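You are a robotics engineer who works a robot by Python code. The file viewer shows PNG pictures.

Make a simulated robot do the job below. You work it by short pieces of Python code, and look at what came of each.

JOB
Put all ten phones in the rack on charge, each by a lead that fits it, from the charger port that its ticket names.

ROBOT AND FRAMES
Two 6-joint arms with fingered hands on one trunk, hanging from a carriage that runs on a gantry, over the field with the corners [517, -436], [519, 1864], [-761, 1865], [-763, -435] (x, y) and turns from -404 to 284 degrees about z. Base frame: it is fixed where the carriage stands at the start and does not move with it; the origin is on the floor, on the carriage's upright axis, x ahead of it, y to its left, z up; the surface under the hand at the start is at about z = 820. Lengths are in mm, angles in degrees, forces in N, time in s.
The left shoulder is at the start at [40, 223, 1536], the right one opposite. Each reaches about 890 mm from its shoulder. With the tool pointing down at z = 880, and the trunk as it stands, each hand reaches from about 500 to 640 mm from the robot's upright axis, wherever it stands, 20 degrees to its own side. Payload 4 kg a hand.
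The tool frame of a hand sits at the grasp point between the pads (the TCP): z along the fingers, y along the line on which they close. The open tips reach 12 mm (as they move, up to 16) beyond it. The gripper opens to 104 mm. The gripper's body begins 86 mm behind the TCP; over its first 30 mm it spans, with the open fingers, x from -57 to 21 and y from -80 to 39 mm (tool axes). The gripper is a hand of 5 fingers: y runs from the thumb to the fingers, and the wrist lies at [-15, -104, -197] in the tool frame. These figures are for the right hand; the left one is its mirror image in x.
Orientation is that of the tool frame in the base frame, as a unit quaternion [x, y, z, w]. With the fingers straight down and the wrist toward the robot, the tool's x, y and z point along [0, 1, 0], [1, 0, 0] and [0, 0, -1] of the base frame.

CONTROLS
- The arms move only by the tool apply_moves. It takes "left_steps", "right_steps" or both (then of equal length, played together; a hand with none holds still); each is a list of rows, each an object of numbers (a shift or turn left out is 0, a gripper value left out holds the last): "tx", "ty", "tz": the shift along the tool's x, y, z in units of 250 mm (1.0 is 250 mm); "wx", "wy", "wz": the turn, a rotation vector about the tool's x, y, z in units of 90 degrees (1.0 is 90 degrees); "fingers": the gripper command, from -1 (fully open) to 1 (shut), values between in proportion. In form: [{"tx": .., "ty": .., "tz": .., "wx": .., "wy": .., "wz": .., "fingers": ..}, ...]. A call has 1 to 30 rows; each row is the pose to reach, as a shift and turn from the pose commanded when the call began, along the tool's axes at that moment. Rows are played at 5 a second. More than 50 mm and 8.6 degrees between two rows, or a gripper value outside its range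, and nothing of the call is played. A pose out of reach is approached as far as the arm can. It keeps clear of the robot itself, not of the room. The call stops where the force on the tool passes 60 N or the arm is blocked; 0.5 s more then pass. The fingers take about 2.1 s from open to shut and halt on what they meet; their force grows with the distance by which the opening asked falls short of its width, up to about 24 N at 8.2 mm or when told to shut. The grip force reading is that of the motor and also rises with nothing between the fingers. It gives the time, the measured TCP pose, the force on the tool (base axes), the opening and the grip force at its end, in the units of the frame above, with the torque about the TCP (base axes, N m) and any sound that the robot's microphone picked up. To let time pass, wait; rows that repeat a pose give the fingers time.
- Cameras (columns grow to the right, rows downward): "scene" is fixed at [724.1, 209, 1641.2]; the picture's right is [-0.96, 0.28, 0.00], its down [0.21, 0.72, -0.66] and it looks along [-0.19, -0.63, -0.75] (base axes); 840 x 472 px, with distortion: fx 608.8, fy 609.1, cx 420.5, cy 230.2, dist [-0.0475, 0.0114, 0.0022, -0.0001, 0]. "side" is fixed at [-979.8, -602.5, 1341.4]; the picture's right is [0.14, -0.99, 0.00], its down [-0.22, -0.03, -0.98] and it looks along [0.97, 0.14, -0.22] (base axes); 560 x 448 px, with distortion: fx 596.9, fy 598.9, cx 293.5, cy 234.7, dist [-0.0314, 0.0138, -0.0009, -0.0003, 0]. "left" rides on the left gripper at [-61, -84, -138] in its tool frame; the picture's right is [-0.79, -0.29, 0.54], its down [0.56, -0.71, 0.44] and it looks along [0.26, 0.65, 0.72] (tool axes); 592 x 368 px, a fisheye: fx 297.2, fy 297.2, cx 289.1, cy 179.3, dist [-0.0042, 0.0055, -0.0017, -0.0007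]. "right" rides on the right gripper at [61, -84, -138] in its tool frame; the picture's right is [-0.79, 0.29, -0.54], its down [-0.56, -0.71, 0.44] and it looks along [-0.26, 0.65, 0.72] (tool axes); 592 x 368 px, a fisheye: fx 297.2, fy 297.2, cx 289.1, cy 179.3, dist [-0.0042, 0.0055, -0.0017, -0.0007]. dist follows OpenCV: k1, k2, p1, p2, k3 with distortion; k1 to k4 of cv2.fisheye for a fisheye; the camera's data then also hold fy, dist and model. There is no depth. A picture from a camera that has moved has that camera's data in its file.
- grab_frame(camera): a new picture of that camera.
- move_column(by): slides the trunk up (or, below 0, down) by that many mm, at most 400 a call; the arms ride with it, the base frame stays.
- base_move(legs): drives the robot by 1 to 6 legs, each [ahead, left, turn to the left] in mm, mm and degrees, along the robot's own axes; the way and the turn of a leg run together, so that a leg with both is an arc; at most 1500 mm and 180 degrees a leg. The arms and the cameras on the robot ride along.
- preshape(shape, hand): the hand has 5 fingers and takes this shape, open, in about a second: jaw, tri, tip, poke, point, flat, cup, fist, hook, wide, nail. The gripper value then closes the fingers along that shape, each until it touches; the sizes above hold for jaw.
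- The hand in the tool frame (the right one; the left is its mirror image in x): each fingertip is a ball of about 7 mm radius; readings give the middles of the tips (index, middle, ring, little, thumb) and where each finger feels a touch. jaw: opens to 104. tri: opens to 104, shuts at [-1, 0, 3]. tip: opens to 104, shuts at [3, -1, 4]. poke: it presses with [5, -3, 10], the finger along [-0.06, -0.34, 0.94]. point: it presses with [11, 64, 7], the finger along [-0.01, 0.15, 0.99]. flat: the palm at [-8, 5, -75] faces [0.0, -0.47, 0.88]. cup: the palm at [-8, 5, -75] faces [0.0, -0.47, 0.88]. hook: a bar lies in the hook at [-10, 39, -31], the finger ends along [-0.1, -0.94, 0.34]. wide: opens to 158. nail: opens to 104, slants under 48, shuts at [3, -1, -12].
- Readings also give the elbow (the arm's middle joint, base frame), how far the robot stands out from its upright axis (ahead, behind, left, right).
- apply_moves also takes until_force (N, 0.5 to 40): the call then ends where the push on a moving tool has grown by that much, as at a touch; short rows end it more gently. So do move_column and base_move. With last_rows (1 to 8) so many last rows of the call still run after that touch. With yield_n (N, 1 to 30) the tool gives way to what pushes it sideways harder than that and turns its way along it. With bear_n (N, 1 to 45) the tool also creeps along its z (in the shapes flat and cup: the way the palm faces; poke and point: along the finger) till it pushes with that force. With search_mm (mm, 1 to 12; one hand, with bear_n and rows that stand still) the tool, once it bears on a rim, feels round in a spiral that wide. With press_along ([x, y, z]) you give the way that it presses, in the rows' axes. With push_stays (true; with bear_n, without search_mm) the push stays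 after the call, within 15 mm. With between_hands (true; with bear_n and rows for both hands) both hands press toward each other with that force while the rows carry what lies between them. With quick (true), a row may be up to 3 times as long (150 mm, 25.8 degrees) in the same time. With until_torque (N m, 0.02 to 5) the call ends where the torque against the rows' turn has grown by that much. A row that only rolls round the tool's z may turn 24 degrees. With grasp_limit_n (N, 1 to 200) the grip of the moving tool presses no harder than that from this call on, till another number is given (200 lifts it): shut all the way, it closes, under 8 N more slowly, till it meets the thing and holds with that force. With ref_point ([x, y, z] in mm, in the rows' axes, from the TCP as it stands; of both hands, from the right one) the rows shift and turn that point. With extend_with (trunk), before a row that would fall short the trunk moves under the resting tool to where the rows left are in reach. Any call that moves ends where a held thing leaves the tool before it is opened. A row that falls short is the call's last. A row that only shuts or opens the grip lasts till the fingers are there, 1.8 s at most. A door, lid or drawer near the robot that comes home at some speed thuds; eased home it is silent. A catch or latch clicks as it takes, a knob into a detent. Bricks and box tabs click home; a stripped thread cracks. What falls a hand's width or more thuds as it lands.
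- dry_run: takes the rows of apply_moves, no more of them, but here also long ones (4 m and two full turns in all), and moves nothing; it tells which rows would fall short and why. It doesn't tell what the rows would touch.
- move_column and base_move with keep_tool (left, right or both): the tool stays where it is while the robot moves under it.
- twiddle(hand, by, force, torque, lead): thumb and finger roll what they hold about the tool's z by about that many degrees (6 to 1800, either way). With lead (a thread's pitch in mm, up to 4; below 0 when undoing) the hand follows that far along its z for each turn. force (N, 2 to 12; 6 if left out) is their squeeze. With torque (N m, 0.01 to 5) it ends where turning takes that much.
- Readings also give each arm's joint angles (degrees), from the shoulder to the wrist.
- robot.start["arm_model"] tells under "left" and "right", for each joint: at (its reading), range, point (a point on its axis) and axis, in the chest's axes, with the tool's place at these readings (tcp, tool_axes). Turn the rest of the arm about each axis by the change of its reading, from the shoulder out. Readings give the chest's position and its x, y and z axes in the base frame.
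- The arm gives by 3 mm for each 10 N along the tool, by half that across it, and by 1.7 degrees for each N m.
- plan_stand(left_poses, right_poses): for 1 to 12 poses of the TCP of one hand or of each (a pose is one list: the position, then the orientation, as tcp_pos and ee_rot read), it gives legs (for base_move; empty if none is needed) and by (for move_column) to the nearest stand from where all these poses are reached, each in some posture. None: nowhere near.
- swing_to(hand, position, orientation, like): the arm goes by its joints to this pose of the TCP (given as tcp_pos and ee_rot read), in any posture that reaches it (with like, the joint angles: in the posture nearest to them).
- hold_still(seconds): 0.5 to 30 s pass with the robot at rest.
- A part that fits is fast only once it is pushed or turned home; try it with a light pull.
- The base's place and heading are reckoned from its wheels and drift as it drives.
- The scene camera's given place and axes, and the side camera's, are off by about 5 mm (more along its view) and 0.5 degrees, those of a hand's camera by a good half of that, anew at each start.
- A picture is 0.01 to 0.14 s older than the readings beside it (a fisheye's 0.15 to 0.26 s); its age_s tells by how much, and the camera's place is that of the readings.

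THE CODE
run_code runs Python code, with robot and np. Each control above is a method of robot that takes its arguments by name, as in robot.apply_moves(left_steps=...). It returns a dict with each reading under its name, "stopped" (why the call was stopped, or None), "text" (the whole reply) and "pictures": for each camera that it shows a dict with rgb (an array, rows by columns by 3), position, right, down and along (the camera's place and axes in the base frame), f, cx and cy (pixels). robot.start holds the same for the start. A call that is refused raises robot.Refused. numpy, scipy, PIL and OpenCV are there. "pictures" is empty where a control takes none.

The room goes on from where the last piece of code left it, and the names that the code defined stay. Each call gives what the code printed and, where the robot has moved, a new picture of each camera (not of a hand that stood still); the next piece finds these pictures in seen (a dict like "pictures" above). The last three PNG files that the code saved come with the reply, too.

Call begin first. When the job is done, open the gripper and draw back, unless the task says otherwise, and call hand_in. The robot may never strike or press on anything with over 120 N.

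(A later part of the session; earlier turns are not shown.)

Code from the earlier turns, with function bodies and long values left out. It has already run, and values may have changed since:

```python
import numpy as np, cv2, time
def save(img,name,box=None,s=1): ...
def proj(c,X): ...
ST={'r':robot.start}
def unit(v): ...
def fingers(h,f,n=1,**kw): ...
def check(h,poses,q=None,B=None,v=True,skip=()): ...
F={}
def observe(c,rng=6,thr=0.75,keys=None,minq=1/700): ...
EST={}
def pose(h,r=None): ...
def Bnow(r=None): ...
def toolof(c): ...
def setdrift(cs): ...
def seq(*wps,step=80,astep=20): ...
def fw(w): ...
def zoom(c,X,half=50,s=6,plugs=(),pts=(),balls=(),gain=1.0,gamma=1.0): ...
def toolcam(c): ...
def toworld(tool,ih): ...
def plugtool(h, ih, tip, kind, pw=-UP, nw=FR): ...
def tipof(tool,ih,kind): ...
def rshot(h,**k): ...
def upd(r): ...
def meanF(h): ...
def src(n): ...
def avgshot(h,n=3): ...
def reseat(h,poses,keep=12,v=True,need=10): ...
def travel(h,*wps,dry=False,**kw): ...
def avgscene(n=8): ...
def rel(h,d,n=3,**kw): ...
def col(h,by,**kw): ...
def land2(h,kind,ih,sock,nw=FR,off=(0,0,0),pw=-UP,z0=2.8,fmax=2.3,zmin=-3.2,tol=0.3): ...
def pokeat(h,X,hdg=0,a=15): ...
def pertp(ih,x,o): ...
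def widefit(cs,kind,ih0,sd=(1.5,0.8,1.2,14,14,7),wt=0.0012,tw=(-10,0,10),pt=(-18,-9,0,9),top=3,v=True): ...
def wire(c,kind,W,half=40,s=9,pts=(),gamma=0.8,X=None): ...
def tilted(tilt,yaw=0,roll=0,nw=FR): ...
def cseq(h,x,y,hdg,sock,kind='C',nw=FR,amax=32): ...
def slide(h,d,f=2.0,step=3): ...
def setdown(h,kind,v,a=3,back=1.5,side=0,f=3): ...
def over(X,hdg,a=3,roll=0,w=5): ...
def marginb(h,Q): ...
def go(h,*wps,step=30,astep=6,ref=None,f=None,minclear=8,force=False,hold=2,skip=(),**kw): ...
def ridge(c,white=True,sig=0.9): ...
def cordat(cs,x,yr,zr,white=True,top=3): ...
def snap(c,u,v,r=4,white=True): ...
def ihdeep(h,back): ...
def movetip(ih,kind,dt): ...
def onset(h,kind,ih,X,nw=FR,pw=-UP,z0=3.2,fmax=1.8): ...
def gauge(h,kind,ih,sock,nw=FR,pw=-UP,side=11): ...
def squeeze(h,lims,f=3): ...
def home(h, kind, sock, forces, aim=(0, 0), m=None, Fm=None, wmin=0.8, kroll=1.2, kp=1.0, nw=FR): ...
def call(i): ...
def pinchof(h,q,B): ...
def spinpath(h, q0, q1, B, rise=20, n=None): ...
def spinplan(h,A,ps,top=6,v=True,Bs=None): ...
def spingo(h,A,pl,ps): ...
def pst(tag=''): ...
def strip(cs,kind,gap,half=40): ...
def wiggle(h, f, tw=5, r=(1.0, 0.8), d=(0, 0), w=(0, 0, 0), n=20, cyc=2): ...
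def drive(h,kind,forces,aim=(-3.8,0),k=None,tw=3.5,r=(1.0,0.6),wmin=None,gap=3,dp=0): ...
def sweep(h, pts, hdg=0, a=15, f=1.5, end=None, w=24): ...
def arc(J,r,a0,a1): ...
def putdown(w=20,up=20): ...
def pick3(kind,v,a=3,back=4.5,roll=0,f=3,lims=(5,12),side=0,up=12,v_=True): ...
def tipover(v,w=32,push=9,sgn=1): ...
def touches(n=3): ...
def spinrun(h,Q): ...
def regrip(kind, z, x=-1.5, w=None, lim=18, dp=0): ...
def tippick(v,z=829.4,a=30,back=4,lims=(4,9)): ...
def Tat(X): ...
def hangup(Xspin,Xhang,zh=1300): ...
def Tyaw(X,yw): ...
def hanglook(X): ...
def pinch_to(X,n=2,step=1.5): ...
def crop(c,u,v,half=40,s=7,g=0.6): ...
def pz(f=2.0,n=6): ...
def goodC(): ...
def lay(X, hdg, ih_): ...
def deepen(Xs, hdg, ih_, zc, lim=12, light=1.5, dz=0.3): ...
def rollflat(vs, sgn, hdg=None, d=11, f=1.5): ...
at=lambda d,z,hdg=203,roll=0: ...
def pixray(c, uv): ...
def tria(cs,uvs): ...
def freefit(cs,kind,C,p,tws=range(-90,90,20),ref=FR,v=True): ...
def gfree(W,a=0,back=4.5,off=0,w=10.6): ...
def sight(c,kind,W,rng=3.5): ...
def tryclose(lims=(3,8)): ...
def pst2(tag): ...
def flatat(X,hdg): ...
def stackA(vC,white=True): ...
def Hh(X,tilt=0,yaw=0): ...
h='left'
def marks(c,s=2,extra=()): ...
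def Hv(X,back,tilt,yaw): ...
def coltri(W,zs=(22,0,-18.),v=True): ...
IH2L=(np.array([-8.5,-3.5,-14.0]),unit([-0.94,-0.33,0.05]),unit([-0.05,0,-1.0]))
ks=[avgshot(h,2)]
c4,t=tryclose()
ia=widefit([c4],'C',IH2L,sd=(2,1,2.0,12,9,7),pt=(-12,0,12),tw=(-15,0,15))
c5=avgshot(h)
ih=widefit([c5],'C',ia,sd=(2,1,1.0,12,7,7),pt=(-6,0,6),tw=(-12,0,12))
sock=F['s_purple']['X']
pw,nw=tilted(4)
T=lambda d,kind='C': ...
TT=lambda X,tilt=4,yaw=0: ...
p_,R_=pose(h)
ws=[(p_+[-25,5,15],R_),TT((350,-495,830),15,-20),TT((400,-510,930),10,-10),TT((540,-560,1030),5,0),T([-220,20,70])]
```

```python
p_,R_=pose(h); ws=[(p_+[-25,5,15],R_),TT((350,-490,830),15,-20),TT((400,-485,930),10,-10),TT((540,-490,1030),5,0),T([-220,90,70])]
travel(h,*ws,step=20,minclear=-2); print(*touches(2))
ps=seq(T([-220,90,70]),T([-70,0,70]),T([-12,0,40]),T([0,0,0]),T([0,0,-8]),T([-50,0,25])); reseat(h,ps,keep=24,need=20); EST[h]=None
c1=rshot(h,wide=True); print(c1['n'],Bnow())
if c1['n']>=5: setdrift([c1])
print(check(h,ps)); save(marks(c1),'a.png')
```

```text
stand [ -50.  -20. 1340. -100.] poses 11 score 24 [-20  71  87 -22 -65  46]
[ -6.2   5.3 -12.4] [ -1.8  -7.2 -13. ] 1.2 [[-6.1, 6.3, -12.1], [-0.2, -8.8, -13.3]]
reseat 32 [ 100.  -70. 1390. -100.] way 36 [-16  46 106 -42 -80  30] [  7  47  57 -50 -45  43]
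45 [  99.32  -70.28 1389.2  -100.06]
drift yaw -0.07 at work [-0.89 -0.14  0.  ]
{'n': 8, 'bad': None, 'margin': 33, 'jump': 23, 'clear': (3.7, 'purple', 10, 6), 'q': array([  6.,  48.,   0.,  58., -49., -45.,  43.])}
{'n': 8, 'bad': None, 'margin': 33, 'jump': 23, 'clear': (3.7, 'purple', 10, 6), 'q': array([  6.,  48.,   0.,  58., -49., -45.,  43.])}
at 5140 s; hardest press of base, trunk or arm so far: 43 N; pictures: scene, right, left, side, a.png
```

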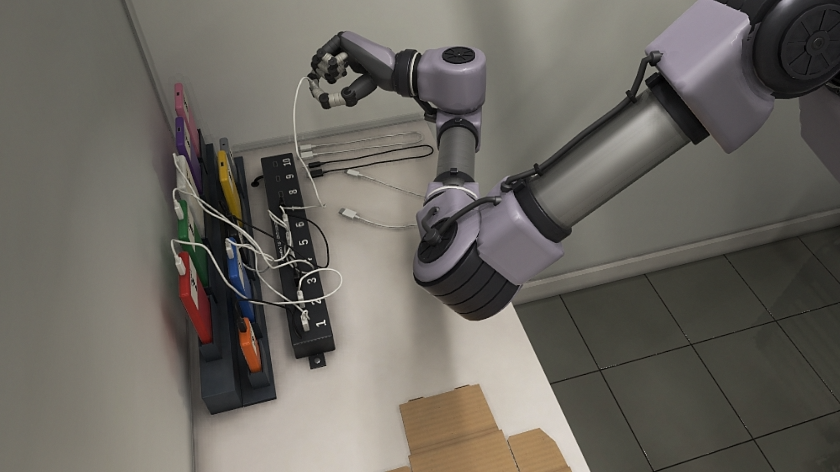

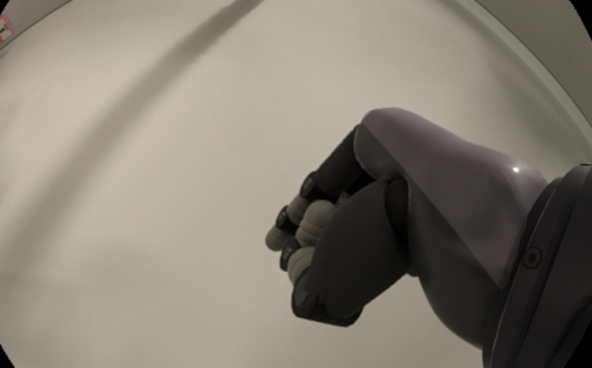

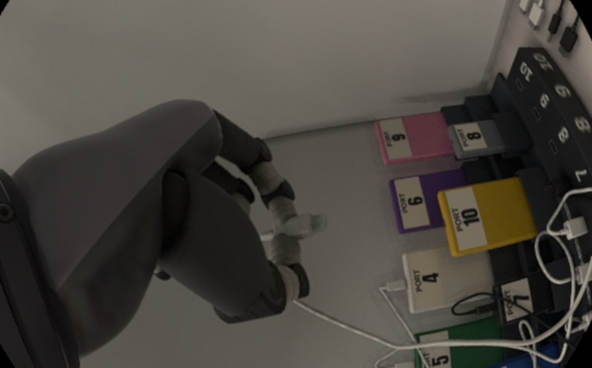

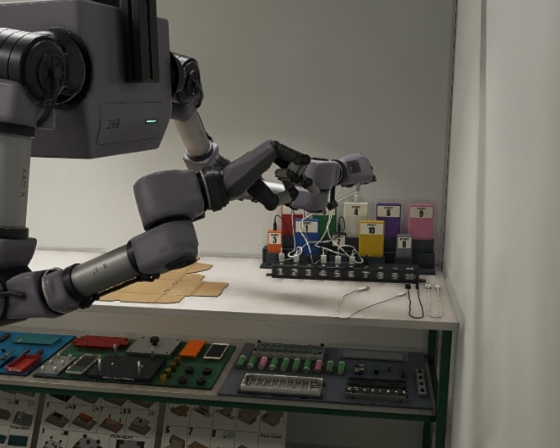

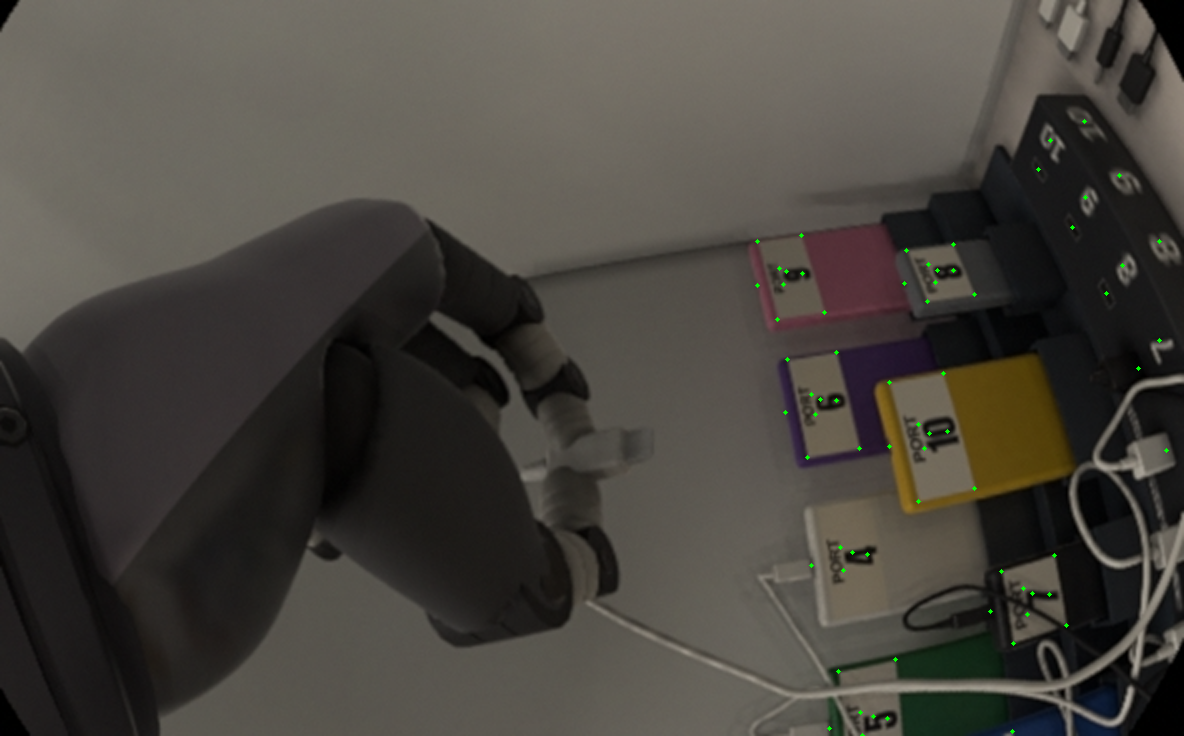

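```python
c0=avgshot(h); go(h,T([-110,30,70]),T([-55,0,60]),T([-12,0,35]),step=15,astep=5); c2=avgshot(h); s1=avgscene(); print(c2['n'],*touches())
ih2=widefit([c2],'C',ih,sd=(2,1,1.0,15,15,7),pt=(-25,-12,0,12),tw=(-20,0,20)); print(ih2)
save(np.hstack([crop(c0,295,232,40,7,0.8),wire(c2,'C',toworld(toolof(c2),ih2),40,7),zoom(s1,sock+[-12,0,50],35,8)]),'a.png')
```

```text
19 [ -6.1   5.4 -12.1] [ -1.6  -6.  -13.6] 1.6 [[-6.3, 5.5, -12.0], [-0.8, -8.5, -13.8]]
 wide [(0.105, [-2.0, 0.7, 0.1, 9.3, 2.2, -0.4]), (0.098, [-1.1, 1.1, 0.1, 8.9, -7.9, -5.4]), (0.095, [-2.3, 0.9, 0.5, 10.2, 9.0, -0.0]), (0.089, [-0.1, -0.9, -0.4, -0.2, -20.7, -5.3])]
(array([ -7.85,  -0.3 , -14.28]), array([-0.9, -0.3,  0.3]), array([-0.2 , -0.31, -0.93]))
at 5149 s; hardest press of base, trunk or arm so far: 43 N; pictures: scene, left, side, a.png
```

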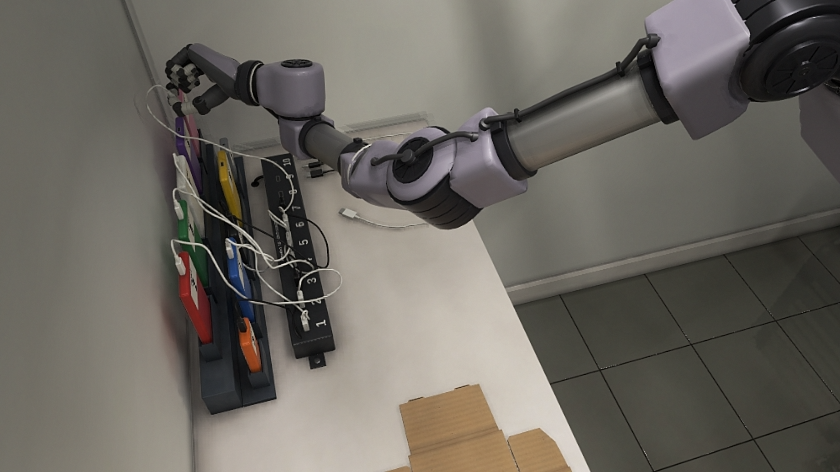

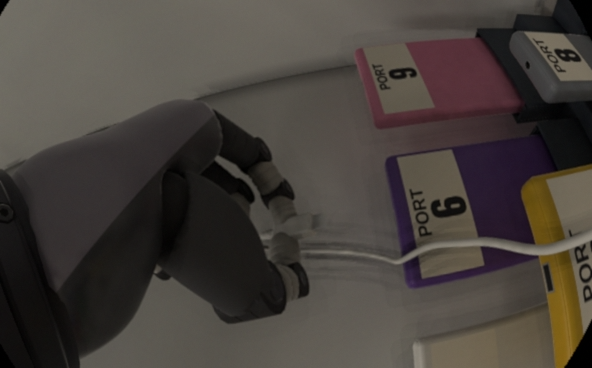

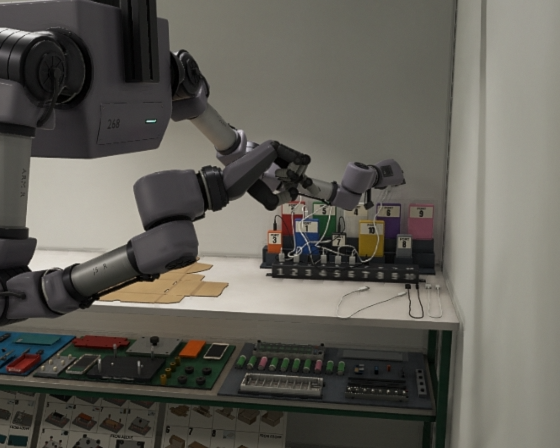

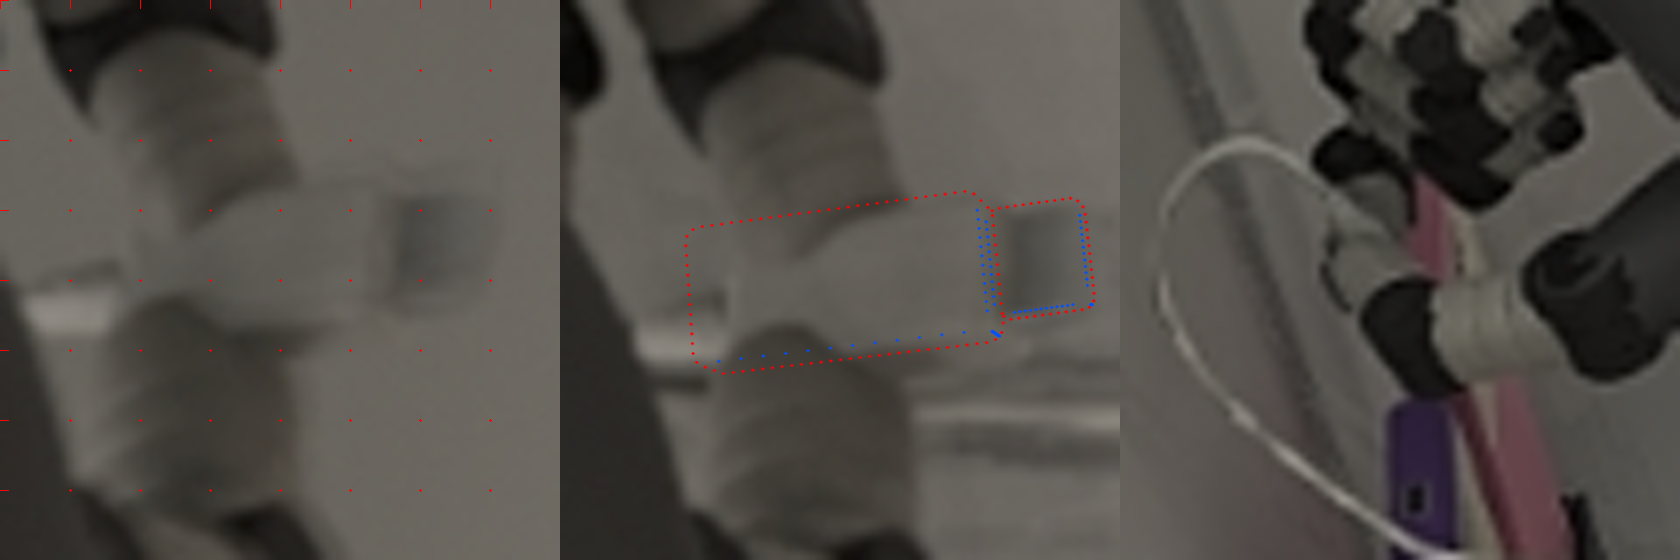

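```python
print(src('escore2')); print(src('grads')); print(src('wire'))
def stretch(c,X,r=40):
    u,v=proj(c,X).astype(int); g=c['rgb'][max(0,v-r):v+r,u-r:u+r].astype(float); lo,hi=np.percentile(g,8),np.percentile(g,99.5); d=dict(c); d['rgb']=np.clip((c['rgb'].astype(float)-lo)/(hi-lo)*255,0,255).astype(np.uint8); return d
c2=avgshot(h,8); W=toworld(toolof(c2),ih2); k=stretch(c2,W[0],22)
save(np.hstack([crop(k,295,232,36,11,1.6),crop(stretch(c5,toworld(toolof(c5),ih)[0],22),295,232,36,11,1.0)]),'a.png')
```

```text
#270 def escore2(c,kind,C,p,n,sig=0.6,occ=None,wi=0.8):
    s0=escore(c,kind,C,p,n,sig,None,occ); pts,nr,w=inner(c,kind,C,p,n)
    if len(pts)==0: return s0
    gx,gy=grads(c,sig); yx=pts[:,::-1].T; g=np.abs(map_coordinates(gx,yx,order=1)*nr[:,0]+map_coordinates(gy,yx,order=1)*nr[:,1]); v=np.sqrt(g+0.004)-np.sqrt(0.004)
    if occ is not None: v=v*~occ(pts)
    return s0+wi*(v*w).sum()/1.5/140

#36 def grads(c,sig):
    key='h%s'%sig
    if key not in c:
        g=cv2.cvtColor(c['rgb'],cv2.COLOR_RGB2GRAY).astype(np.float32)/90
        g=cv2.GaussianBlur(g,(0,0),sig); c[key]=(cv2.Sobel(g,cv2.CV_32F,1,0,ksize=1)/2,cv2.Sobel(g,cv2.CV_32F,0,1,ksize=1)/2)
    return c[key]

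#270 def wire(c,kind,W,half=40,s=9,pts=(),gamma=0.8,X=None):
    X=W[0] if X is None else X; im=zoom(c,X,half,s,[(kind,*W)],pts,gamma=gamma); u,v=np.round(proj(c,X)).astype(int)
    for q in inner(c,kind,*W)[0]: cv2.circle(im,tuple(np.round(((q-[u-half,v-half]+.5)*s-.5)*16).astype(int).tolist()),14,(0,80,255),-1,cv2.LINE_AA,4)
    return im
at 5149 s; hardest press of base, trunk or arm so far: 43 N; pictures: scene, side, a.png
```

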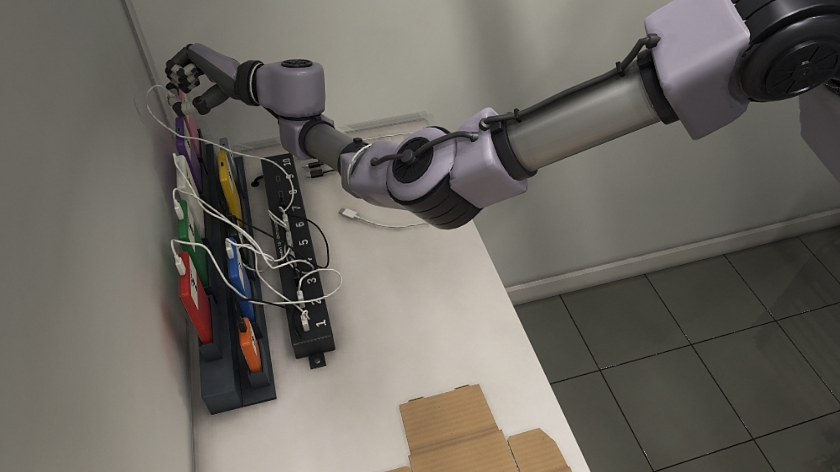

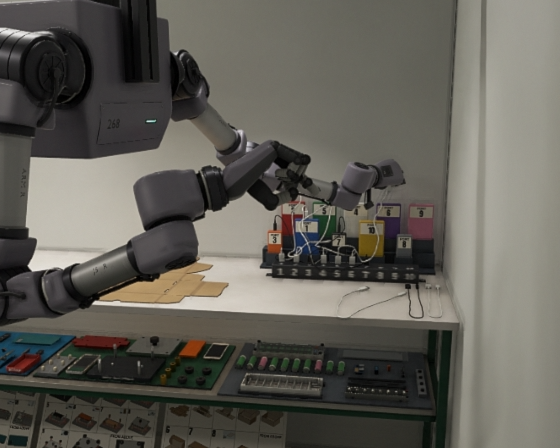

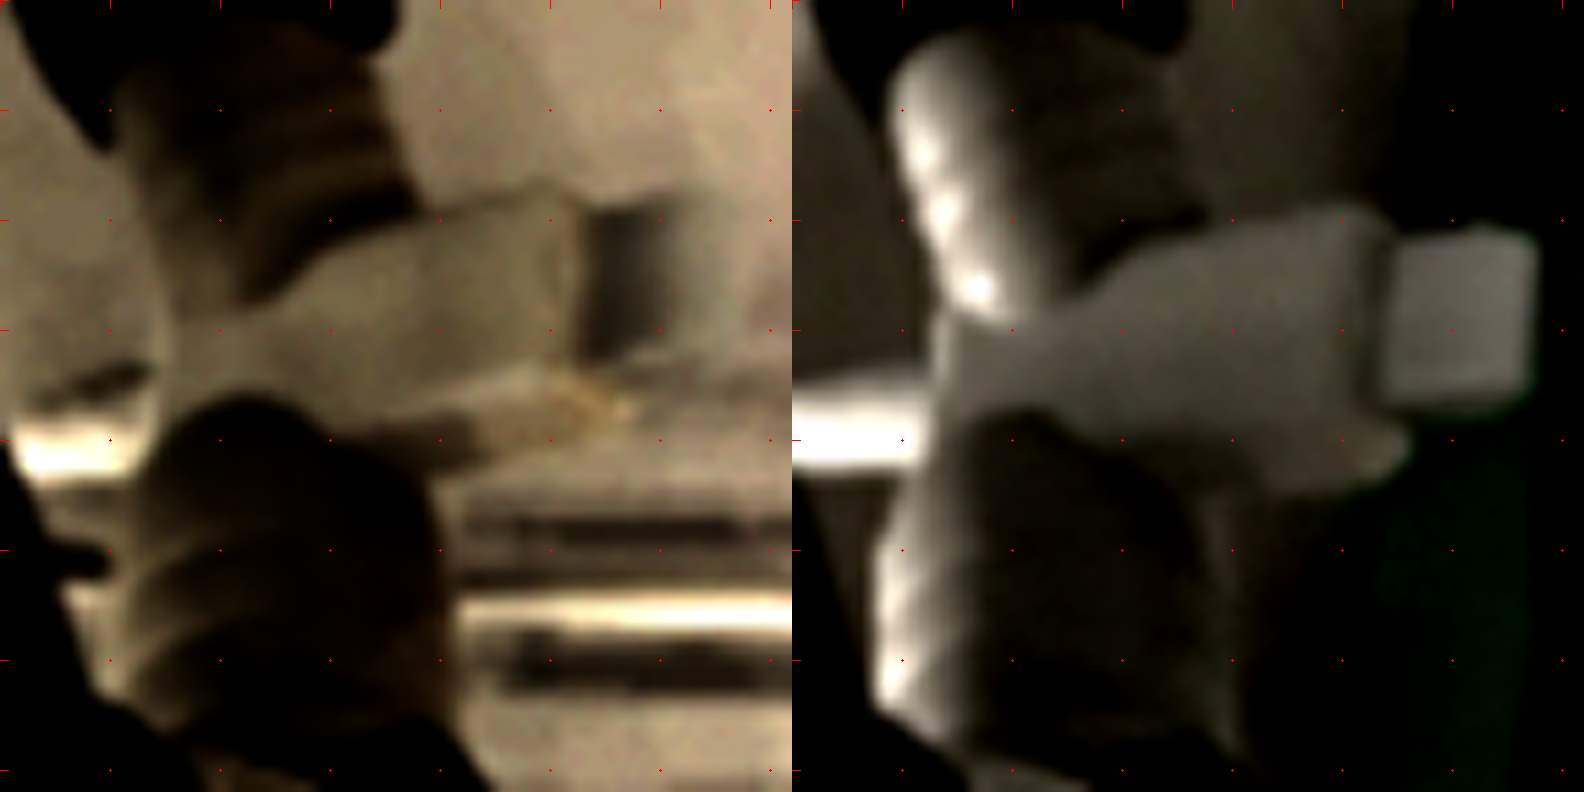

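```python
from scipy.optimize import least_squares
def ptfit(c,kind,ih0,obs,sd=(2,1,1.2,15,20,10)):
    # obs: ((along p, along s, along n) in plug axes, pixel)
    ct=toolcam(c); tp=ST['r'][c['hand']+'_fingertips']; m=(np.array(tp[0])+np.array(tp[4]))/2; o=ih0[0]+ih0[1]*((m-ih0[0])@ih0[1])
    def res(x):
        C,p,n=pertp(ih0,x,o); s_=np.cross(n,p); r=[(proj(ct,C+a*p+b*s_+d*n)-uv)/0.7 for (a,b,d),uv in obs]; return np.concatenate(r+[x/np.array(sd)])
    s=least_squares(res,np.zeros(6)); print(np.round(s.x,1),np.round(s.fun[:-6]*0.7,1)); return pertp(ih0,s.x,o)
cu=lambda x,y,u0=295,v0=232,hf=36,s=11:np.array([u0-hf+(x+.5)/s-.5,v0-hf+(y+.5)/s-.5])
ct=toolcam(c2); C,p,n=IH2L; s_=np.cross(n,p); print('s',s_)
sg=1 if s_[1]>0 else -1
IHn=(np.array([-9.0,-2.5,-13.0]),unit([-0.94,-0.33,0.05]),unit([-0.05,0,-1.0]))
obs=[((11.25,4.9*sg,2.6),cu(548,188)),((11.25,-4.9*sg,2.6),cu(548,378)),((11.25,-5.0*sg,-2.6),cu(632,418)),((18.25,3.8*sg,0.6),cu(728,192)),((18.25,-3.8*sg,0.6),cu(738,345)),((-11.25,-4.9*sg,2.6),cu(155,470))]
ih3=ptfit(c2,'C',IHn,obs); print(ih3)
ih4=widefit([k],'C',ih3,sd=(1.5,1,1.0,10,10,7),pt=(-8,0,8),tw=(-8,0,8)); print(ih4)
save(np.hstack([wire(k,'C',toworld(toolof(k),i_),36,10,gamma=1.4) for i_ in (ih3,ih4)]),'a.png')
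```

```text
s [-0.33  0.94  0.02]
[ 1.4  1.6  0.6 -0.9 -5.4 -2.1] [ 1.4 -0.6  1.3  0.6 -0.8  0.6 -0.5 -0.7 -1.1 -0.1 -0.3  0.5]
(array([-10.76,  -1.65, -13.98]), array([-0.93, -0.36, -0.05]), array([ 0.03,  0.05, -1.  ]))
 wide [(0.217, [-2.0, 1.5, 1.3, -13.4, 8.9, 2.2]), (0.215, [-1.4, 1.6, 0.6, -13.3, -0.7, -2.6]), (0.21, [-0.3, -0.9, 0.3, 2.5, -8.3, -1.2])]
(array([ -9.37,   0.66, -14.04]), array([-0.93, -0.35,  0.11]), array([-0.19,  0.21, -0.96]))
at 5149 s; hardest press of base, trunk or arm so far: 43 N; pictures: a.png
```

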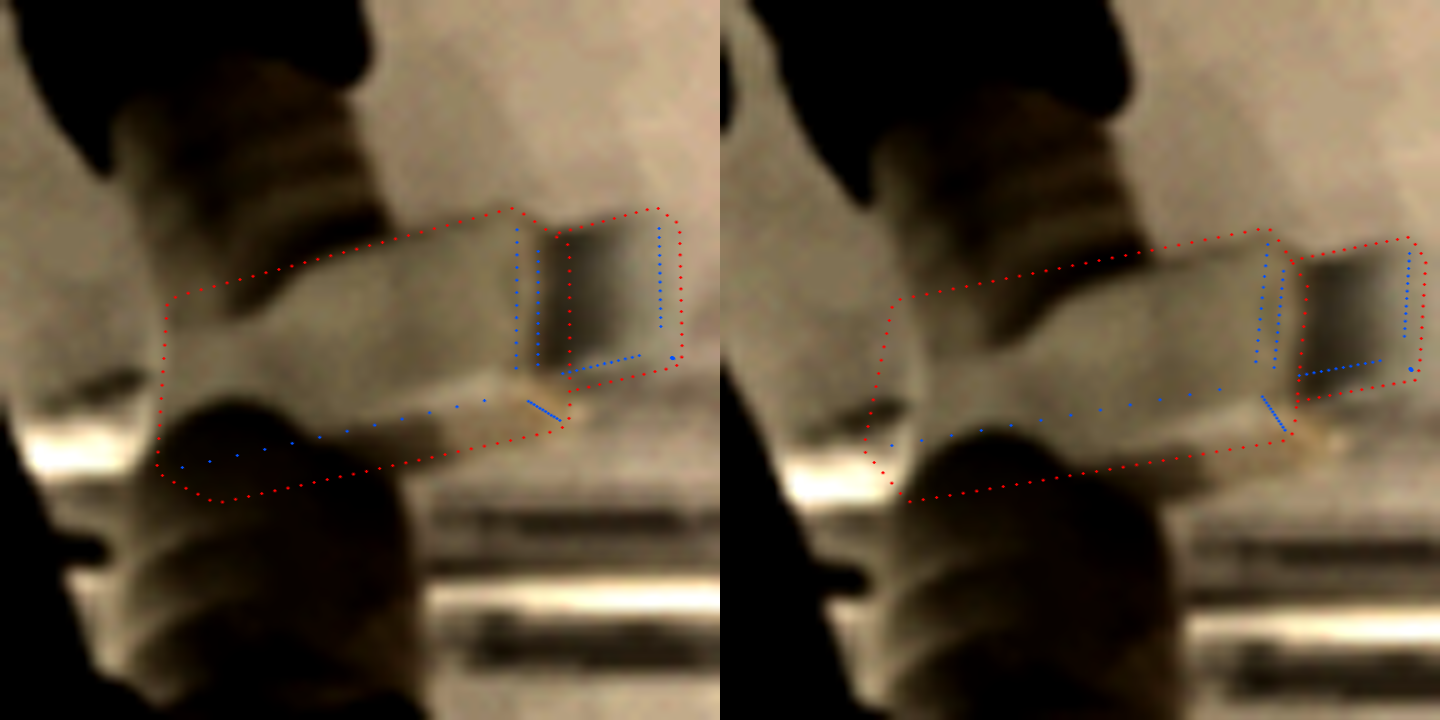

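```python
ih=ih3; pw,nw=tilted(3); print(check(h,seq(pose(h),T([-8,0,20]),T([0,0,0]),T([0,0,-7]))))
go(h,T([-8,0,22]),T([-2,0,8]),step=5,astep=3,minclear=-10); c2=avgshot(h,6); s1=avgscene(); print(c2['n'],meanF(h),*touches(2))
W=toworld(toolof(c2),ih); k=stretch(c2,W[0],22)
save(np.hstack([wire(k,'C',W,36,10,[sock],gamma=1.2),zoom(s1,sock+[-12,0,20],36,10,pts=[sock])]),'a.png')
```

```text
{'n': 4, 'bad': None, 'margin': 14, 'jump': 49, 'clear': (1.2, 'purple', 10, 3), 'q': array([  23.,   47.,    0.,   16., -116.,  -44.,   96.])}
{'n': 4, 'bad': None, 'margin': 14, 'jump': 49, 'clear': (1.2, 'purple', 10, 3), 'q': array([  23.,   47.,    0.,   16., -116.,  -44.,   96.])}
5 [0.18 0.19 0.39] [ -6.1   4.9 -11.4] [ -1.2  -5.8 -14. ] 1.6 [[-6.3, 5.5, -12.0], [-0.8, -8.5, -13.8]]
at 5154 s; hardest press of base, trunk or arm so far: 43 N; pictures: scene, left, side, a.png
```

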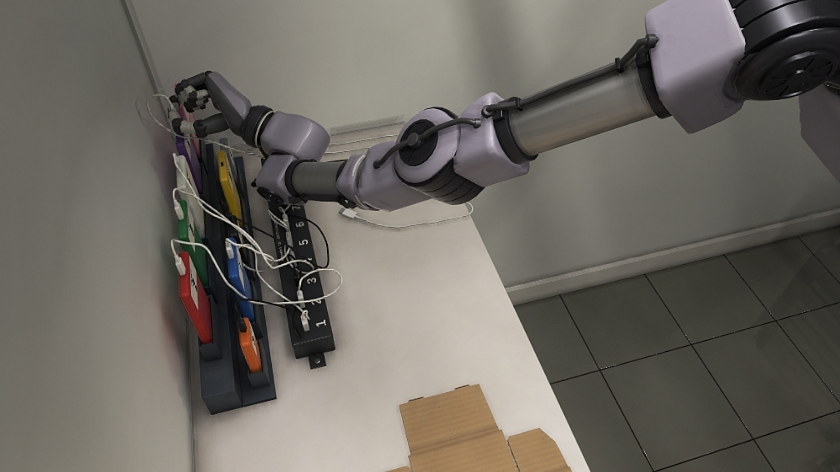

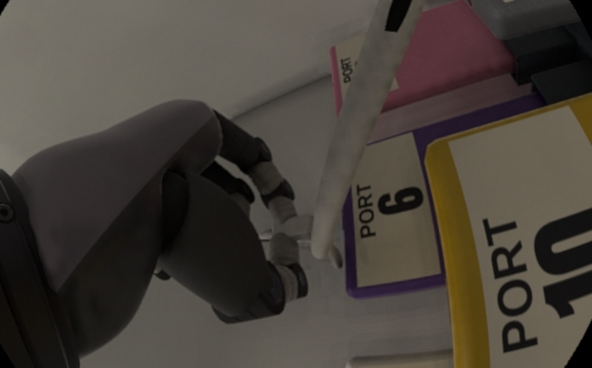

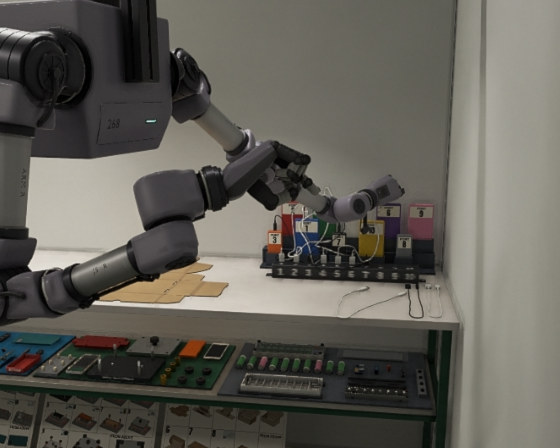

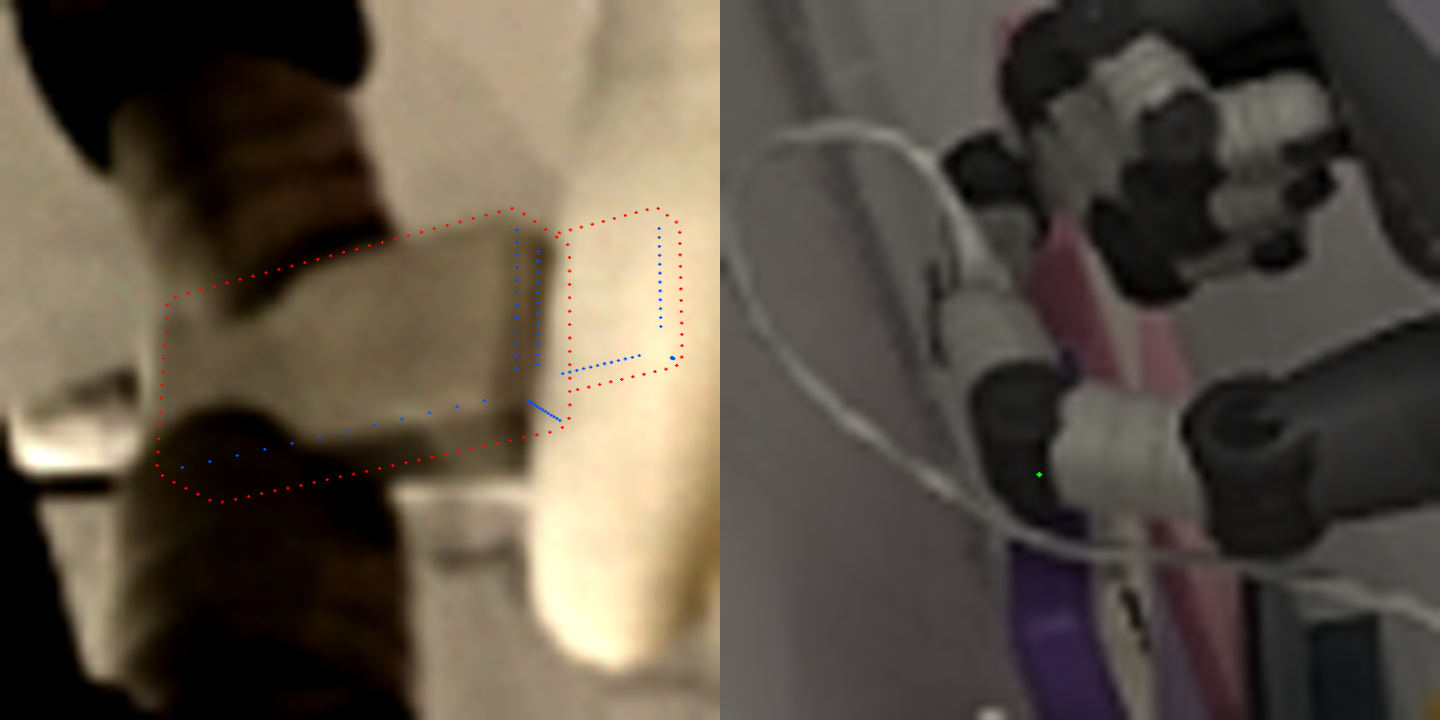

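```python
pw,nw=tilted(9); go(h,T([-8,0,25]),step=5,astep=3,minclear=-10)
Tt=lambda d,t:plugtool(h,ih,sock+np.array(d,float),'C',*tilted(t))
ps=[Tt([0,0,0],9),Tt([0,0,-7],0),Tt([0,0,-7],14),Tt([-50,0,25],9)]; reseat(h,ps,keep=35,need=30); EST[h]=None
c1=rshot(h,wide=True); print(c1['n'],Bnow())
if c1['n']>=8: setdrift([c1])
go(h,T([-2,0,8]),step=5,astep=3,minclear=-10); c2=avgshot(h,6); s1=avgscene(); print(c2['n'],meanF(h),*touches(2),[o[0] for o in observe(c2,2,0.8)])
W=toworld(toolof(c2),ih); k=stretch(c2,W[0],22)
save(np.hstack([wire(k,'C',W,36,10,[sock],gamma=1.2),zoom(s1,sock+[-12,0,20],36,10,pts=[sock])]),'a.png')
```

```text
reseat 30 [ 100. -120. 1390. -100.] way 36 [ -6  54  51 -72 -44  73] [-10  52  61 -66 -50  64]
11 [ 100.47 -119.26 1387.8  -100.01]
drift yaw -0.13 at work [-2.38  1.04  0.  ]
9 [ 0.12 -0.11 -0.16] [ -6.2   4.6 -12.2] [ -2.4  -7.4 -13.2] 1.1 [[-5.7, 6.0, -11.3], [-1.4, -9.2, -12.9]] ['t_pink', '1_yellow', '3_yellow', 'u_yellow', 'v_yellow', '0_purple', '1_purple', '0_pink', '2_pink', 'u_pink', 'v_pink', 'w_pink']
at 5161 s; hardest press of base, trunk or arm so far: 43 N; pictures: scene, right, left, side, a.png
```

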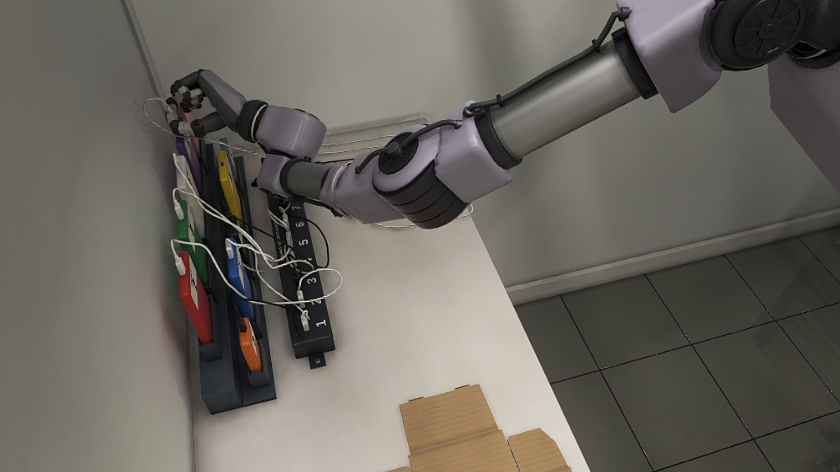

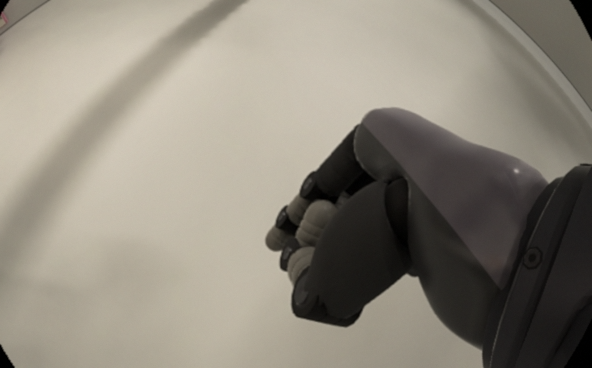

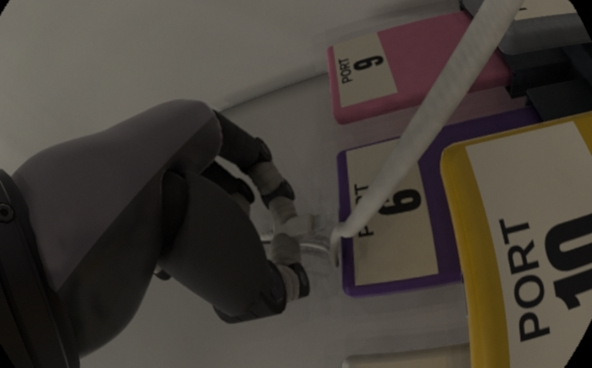

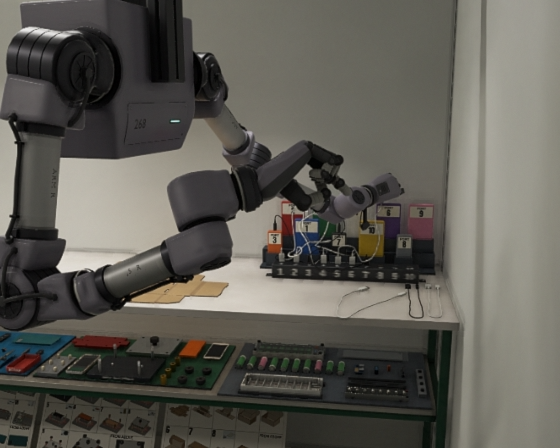

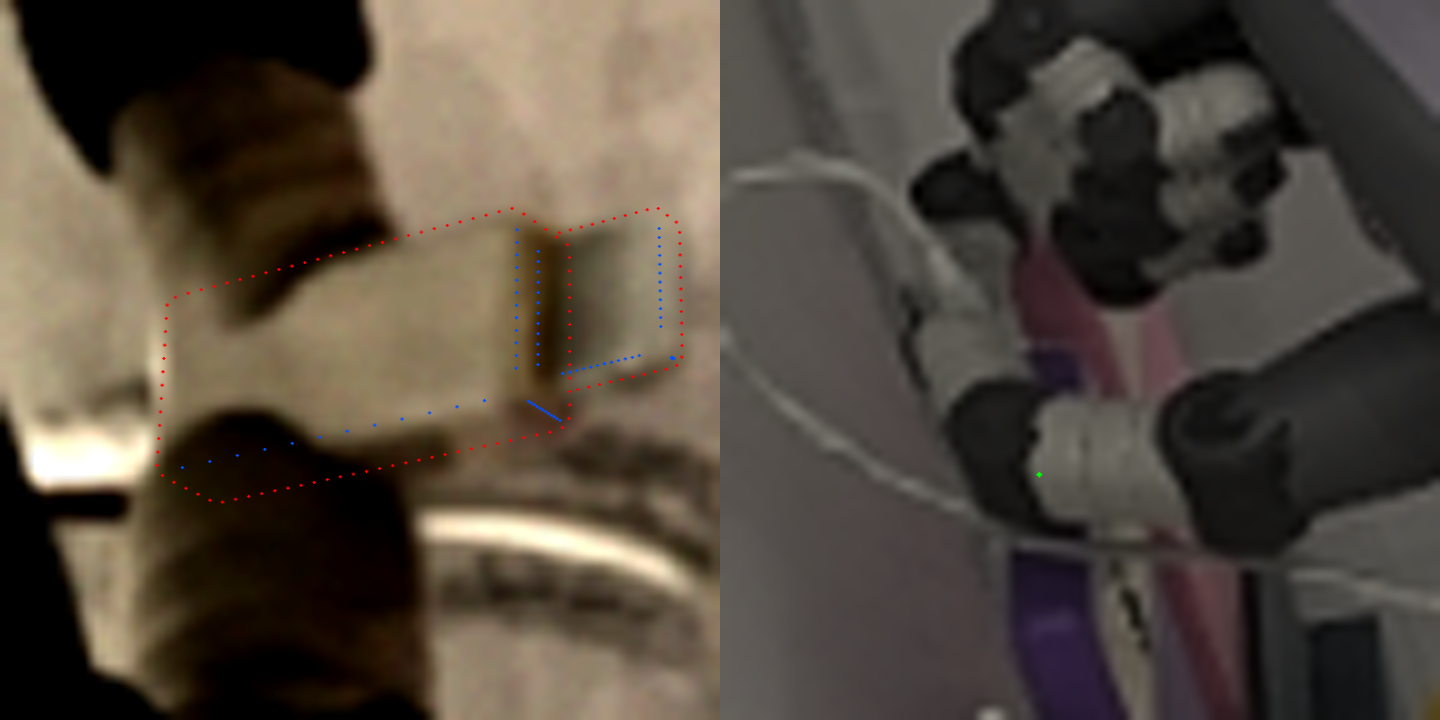

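```python
t=tipof(toolof(c2),ih,'C'); r_=unit(t-c2['position']); print(r_); ray=unit([r_[0],r_[1],0]); pw,nw=tilted(6)
ks=[]
for s_ in (0,1.6,-1.6,3.0):
    c_,e,d,tot=land2(h,'C',ih,sock,nw,off=s_*ray,pw=pw,z0=2.2,fmax=1.5,zmin=-3.6,tol=0.4); k=pst('landed %.1f'%s_); ks.append(k)
    if d<-2.7: break
    col(h,-tot+0.5)
save(np.hstack([wire(stretch(k,sock+[0,0,18],24),'C',toworld(toolof(k),ih),36,6,[sock],gamma=1.0) for k in ks]),'a.png')
```

```text
[ 0.86 -0.41  0.3 ]
 land [ 0. -0.] 9 [([0.3, -0.1, 0.0], [0.0, 0.1, -0.2]), ([0.2, -0.0, 0.1], [0.1, -0.1, -0.3]), ([0.4, -0.0, -0.7], [0.3, 1.0, 0.3]), ([0.6, -0.3, -1.3], [0.4, 0.4, 2.5])] d -1.4
landed 0.0 pinch [ 3.6  2.5 24.5] F [0.5 0.2 2.4] yaw -3.4 roll -0.1 pitch 3 w 1.2 n 8
 land [ 1.4 -0.7] 1 [([1.5, -0.3, 0.3], [-0.2, 0.4, 0.4]), ([1.4, -0.3, -0.7], [0.1, 0.2, 0.2]), ([1.7, -0.4, -1.3], [-0.1, -0.0, 1.8])] d -1.8
landed 1.6 pinch [ 5.8  2.8 24.7] F [0.3 0.2 2.1] yaw -1.4 roll 6.0 pitch 3 w 0.0 n 8
 land [-1.4  0.7] 2 [([-1.4, 1.0, -0.5], [0.1, -0.2, -0.2]), ([-1.5, 0.9, -1.4], [0.1, -0.4, 0.5]), ([-1.1, 0.7, -1.9], [0.0, -0.6, 1.6])] d -2.5
landed -1.6 pinch [ 2.3  3.8 24.2] F [ 0.1 -0.3  1.8] yaw -6.7 roll 6.9 pitch 3 w 0.0 n 8
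 land [ 2.7 -1.3] 9 [([3.2, -1.5, -0.8], [0.2, -0.3, -0.4]), ([3.3, -1.6, -1.4], [0.3, 0.3, 1.5])] d -2.1
landed 3.0 pinch [ 6.9  1.5 24.8] F [0.  0.2 1.9] yaw -6.7 roll 6.9 pitch 3 w 0.0 n 7
at 5217 s; hardest press of base, trunk or arm so far: 43 N; pictures: scene, left, side, a.png
```

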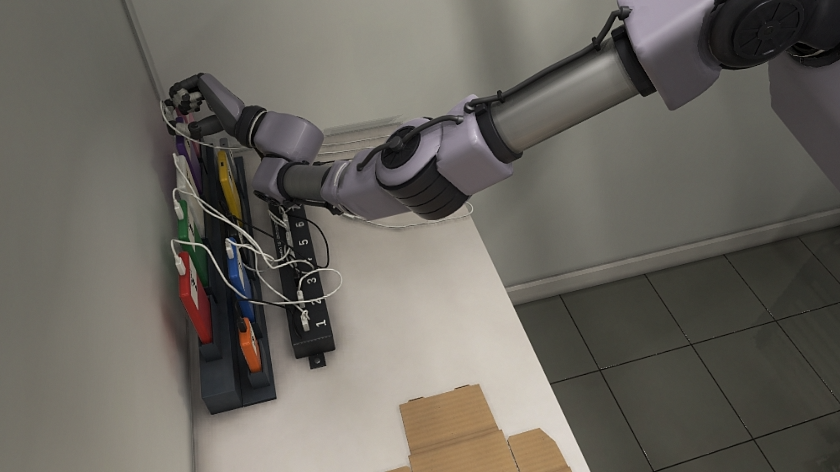

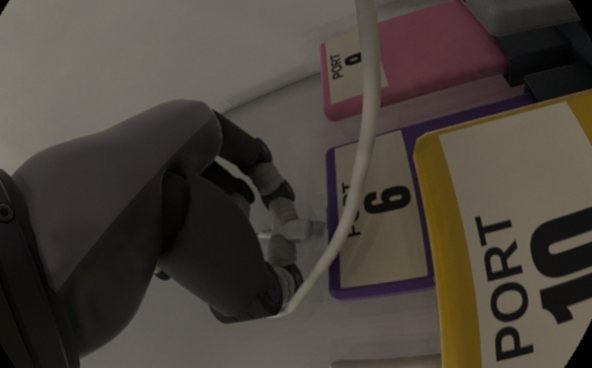

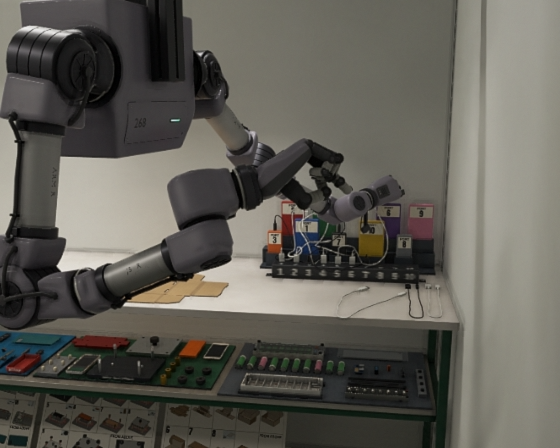

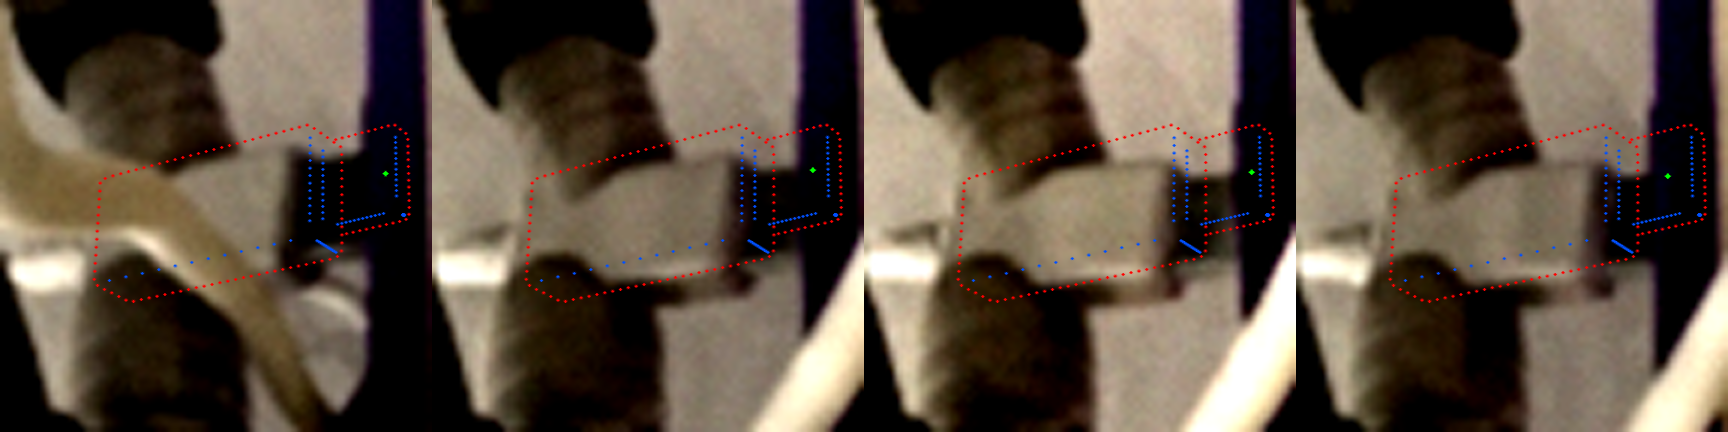

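```python
col(h,7); upd(robot.hold_still(seconds=1.5)); c2=avgshot(h,8); s1=avgscene(); print(c2['n'],meanF(h),*touches(3),ST['r'][h+'_grip_force'])
k=stretch(c2,toworld(toolof(c2),ih)[0],22)
save(np.hstack([crop(k,295,232,36,11,1.3),zoom(s1,sock+[-12,0,20],36,11,pts=[sock])]),'a.png')
```

```text
8 [-0.05 -0.11 -0.3 ] [ -5.6   4.2 -11.8] [ -0.5  -5.8 -12.9] 0.0 [[-5.4, 4.6, -11.9], [1.2, -7.9, -14.1]] 10.9
at 5222 s; hardest press of base, trunk or arm so far: 43 N; pictures: scene, right, left, side, a.png
```

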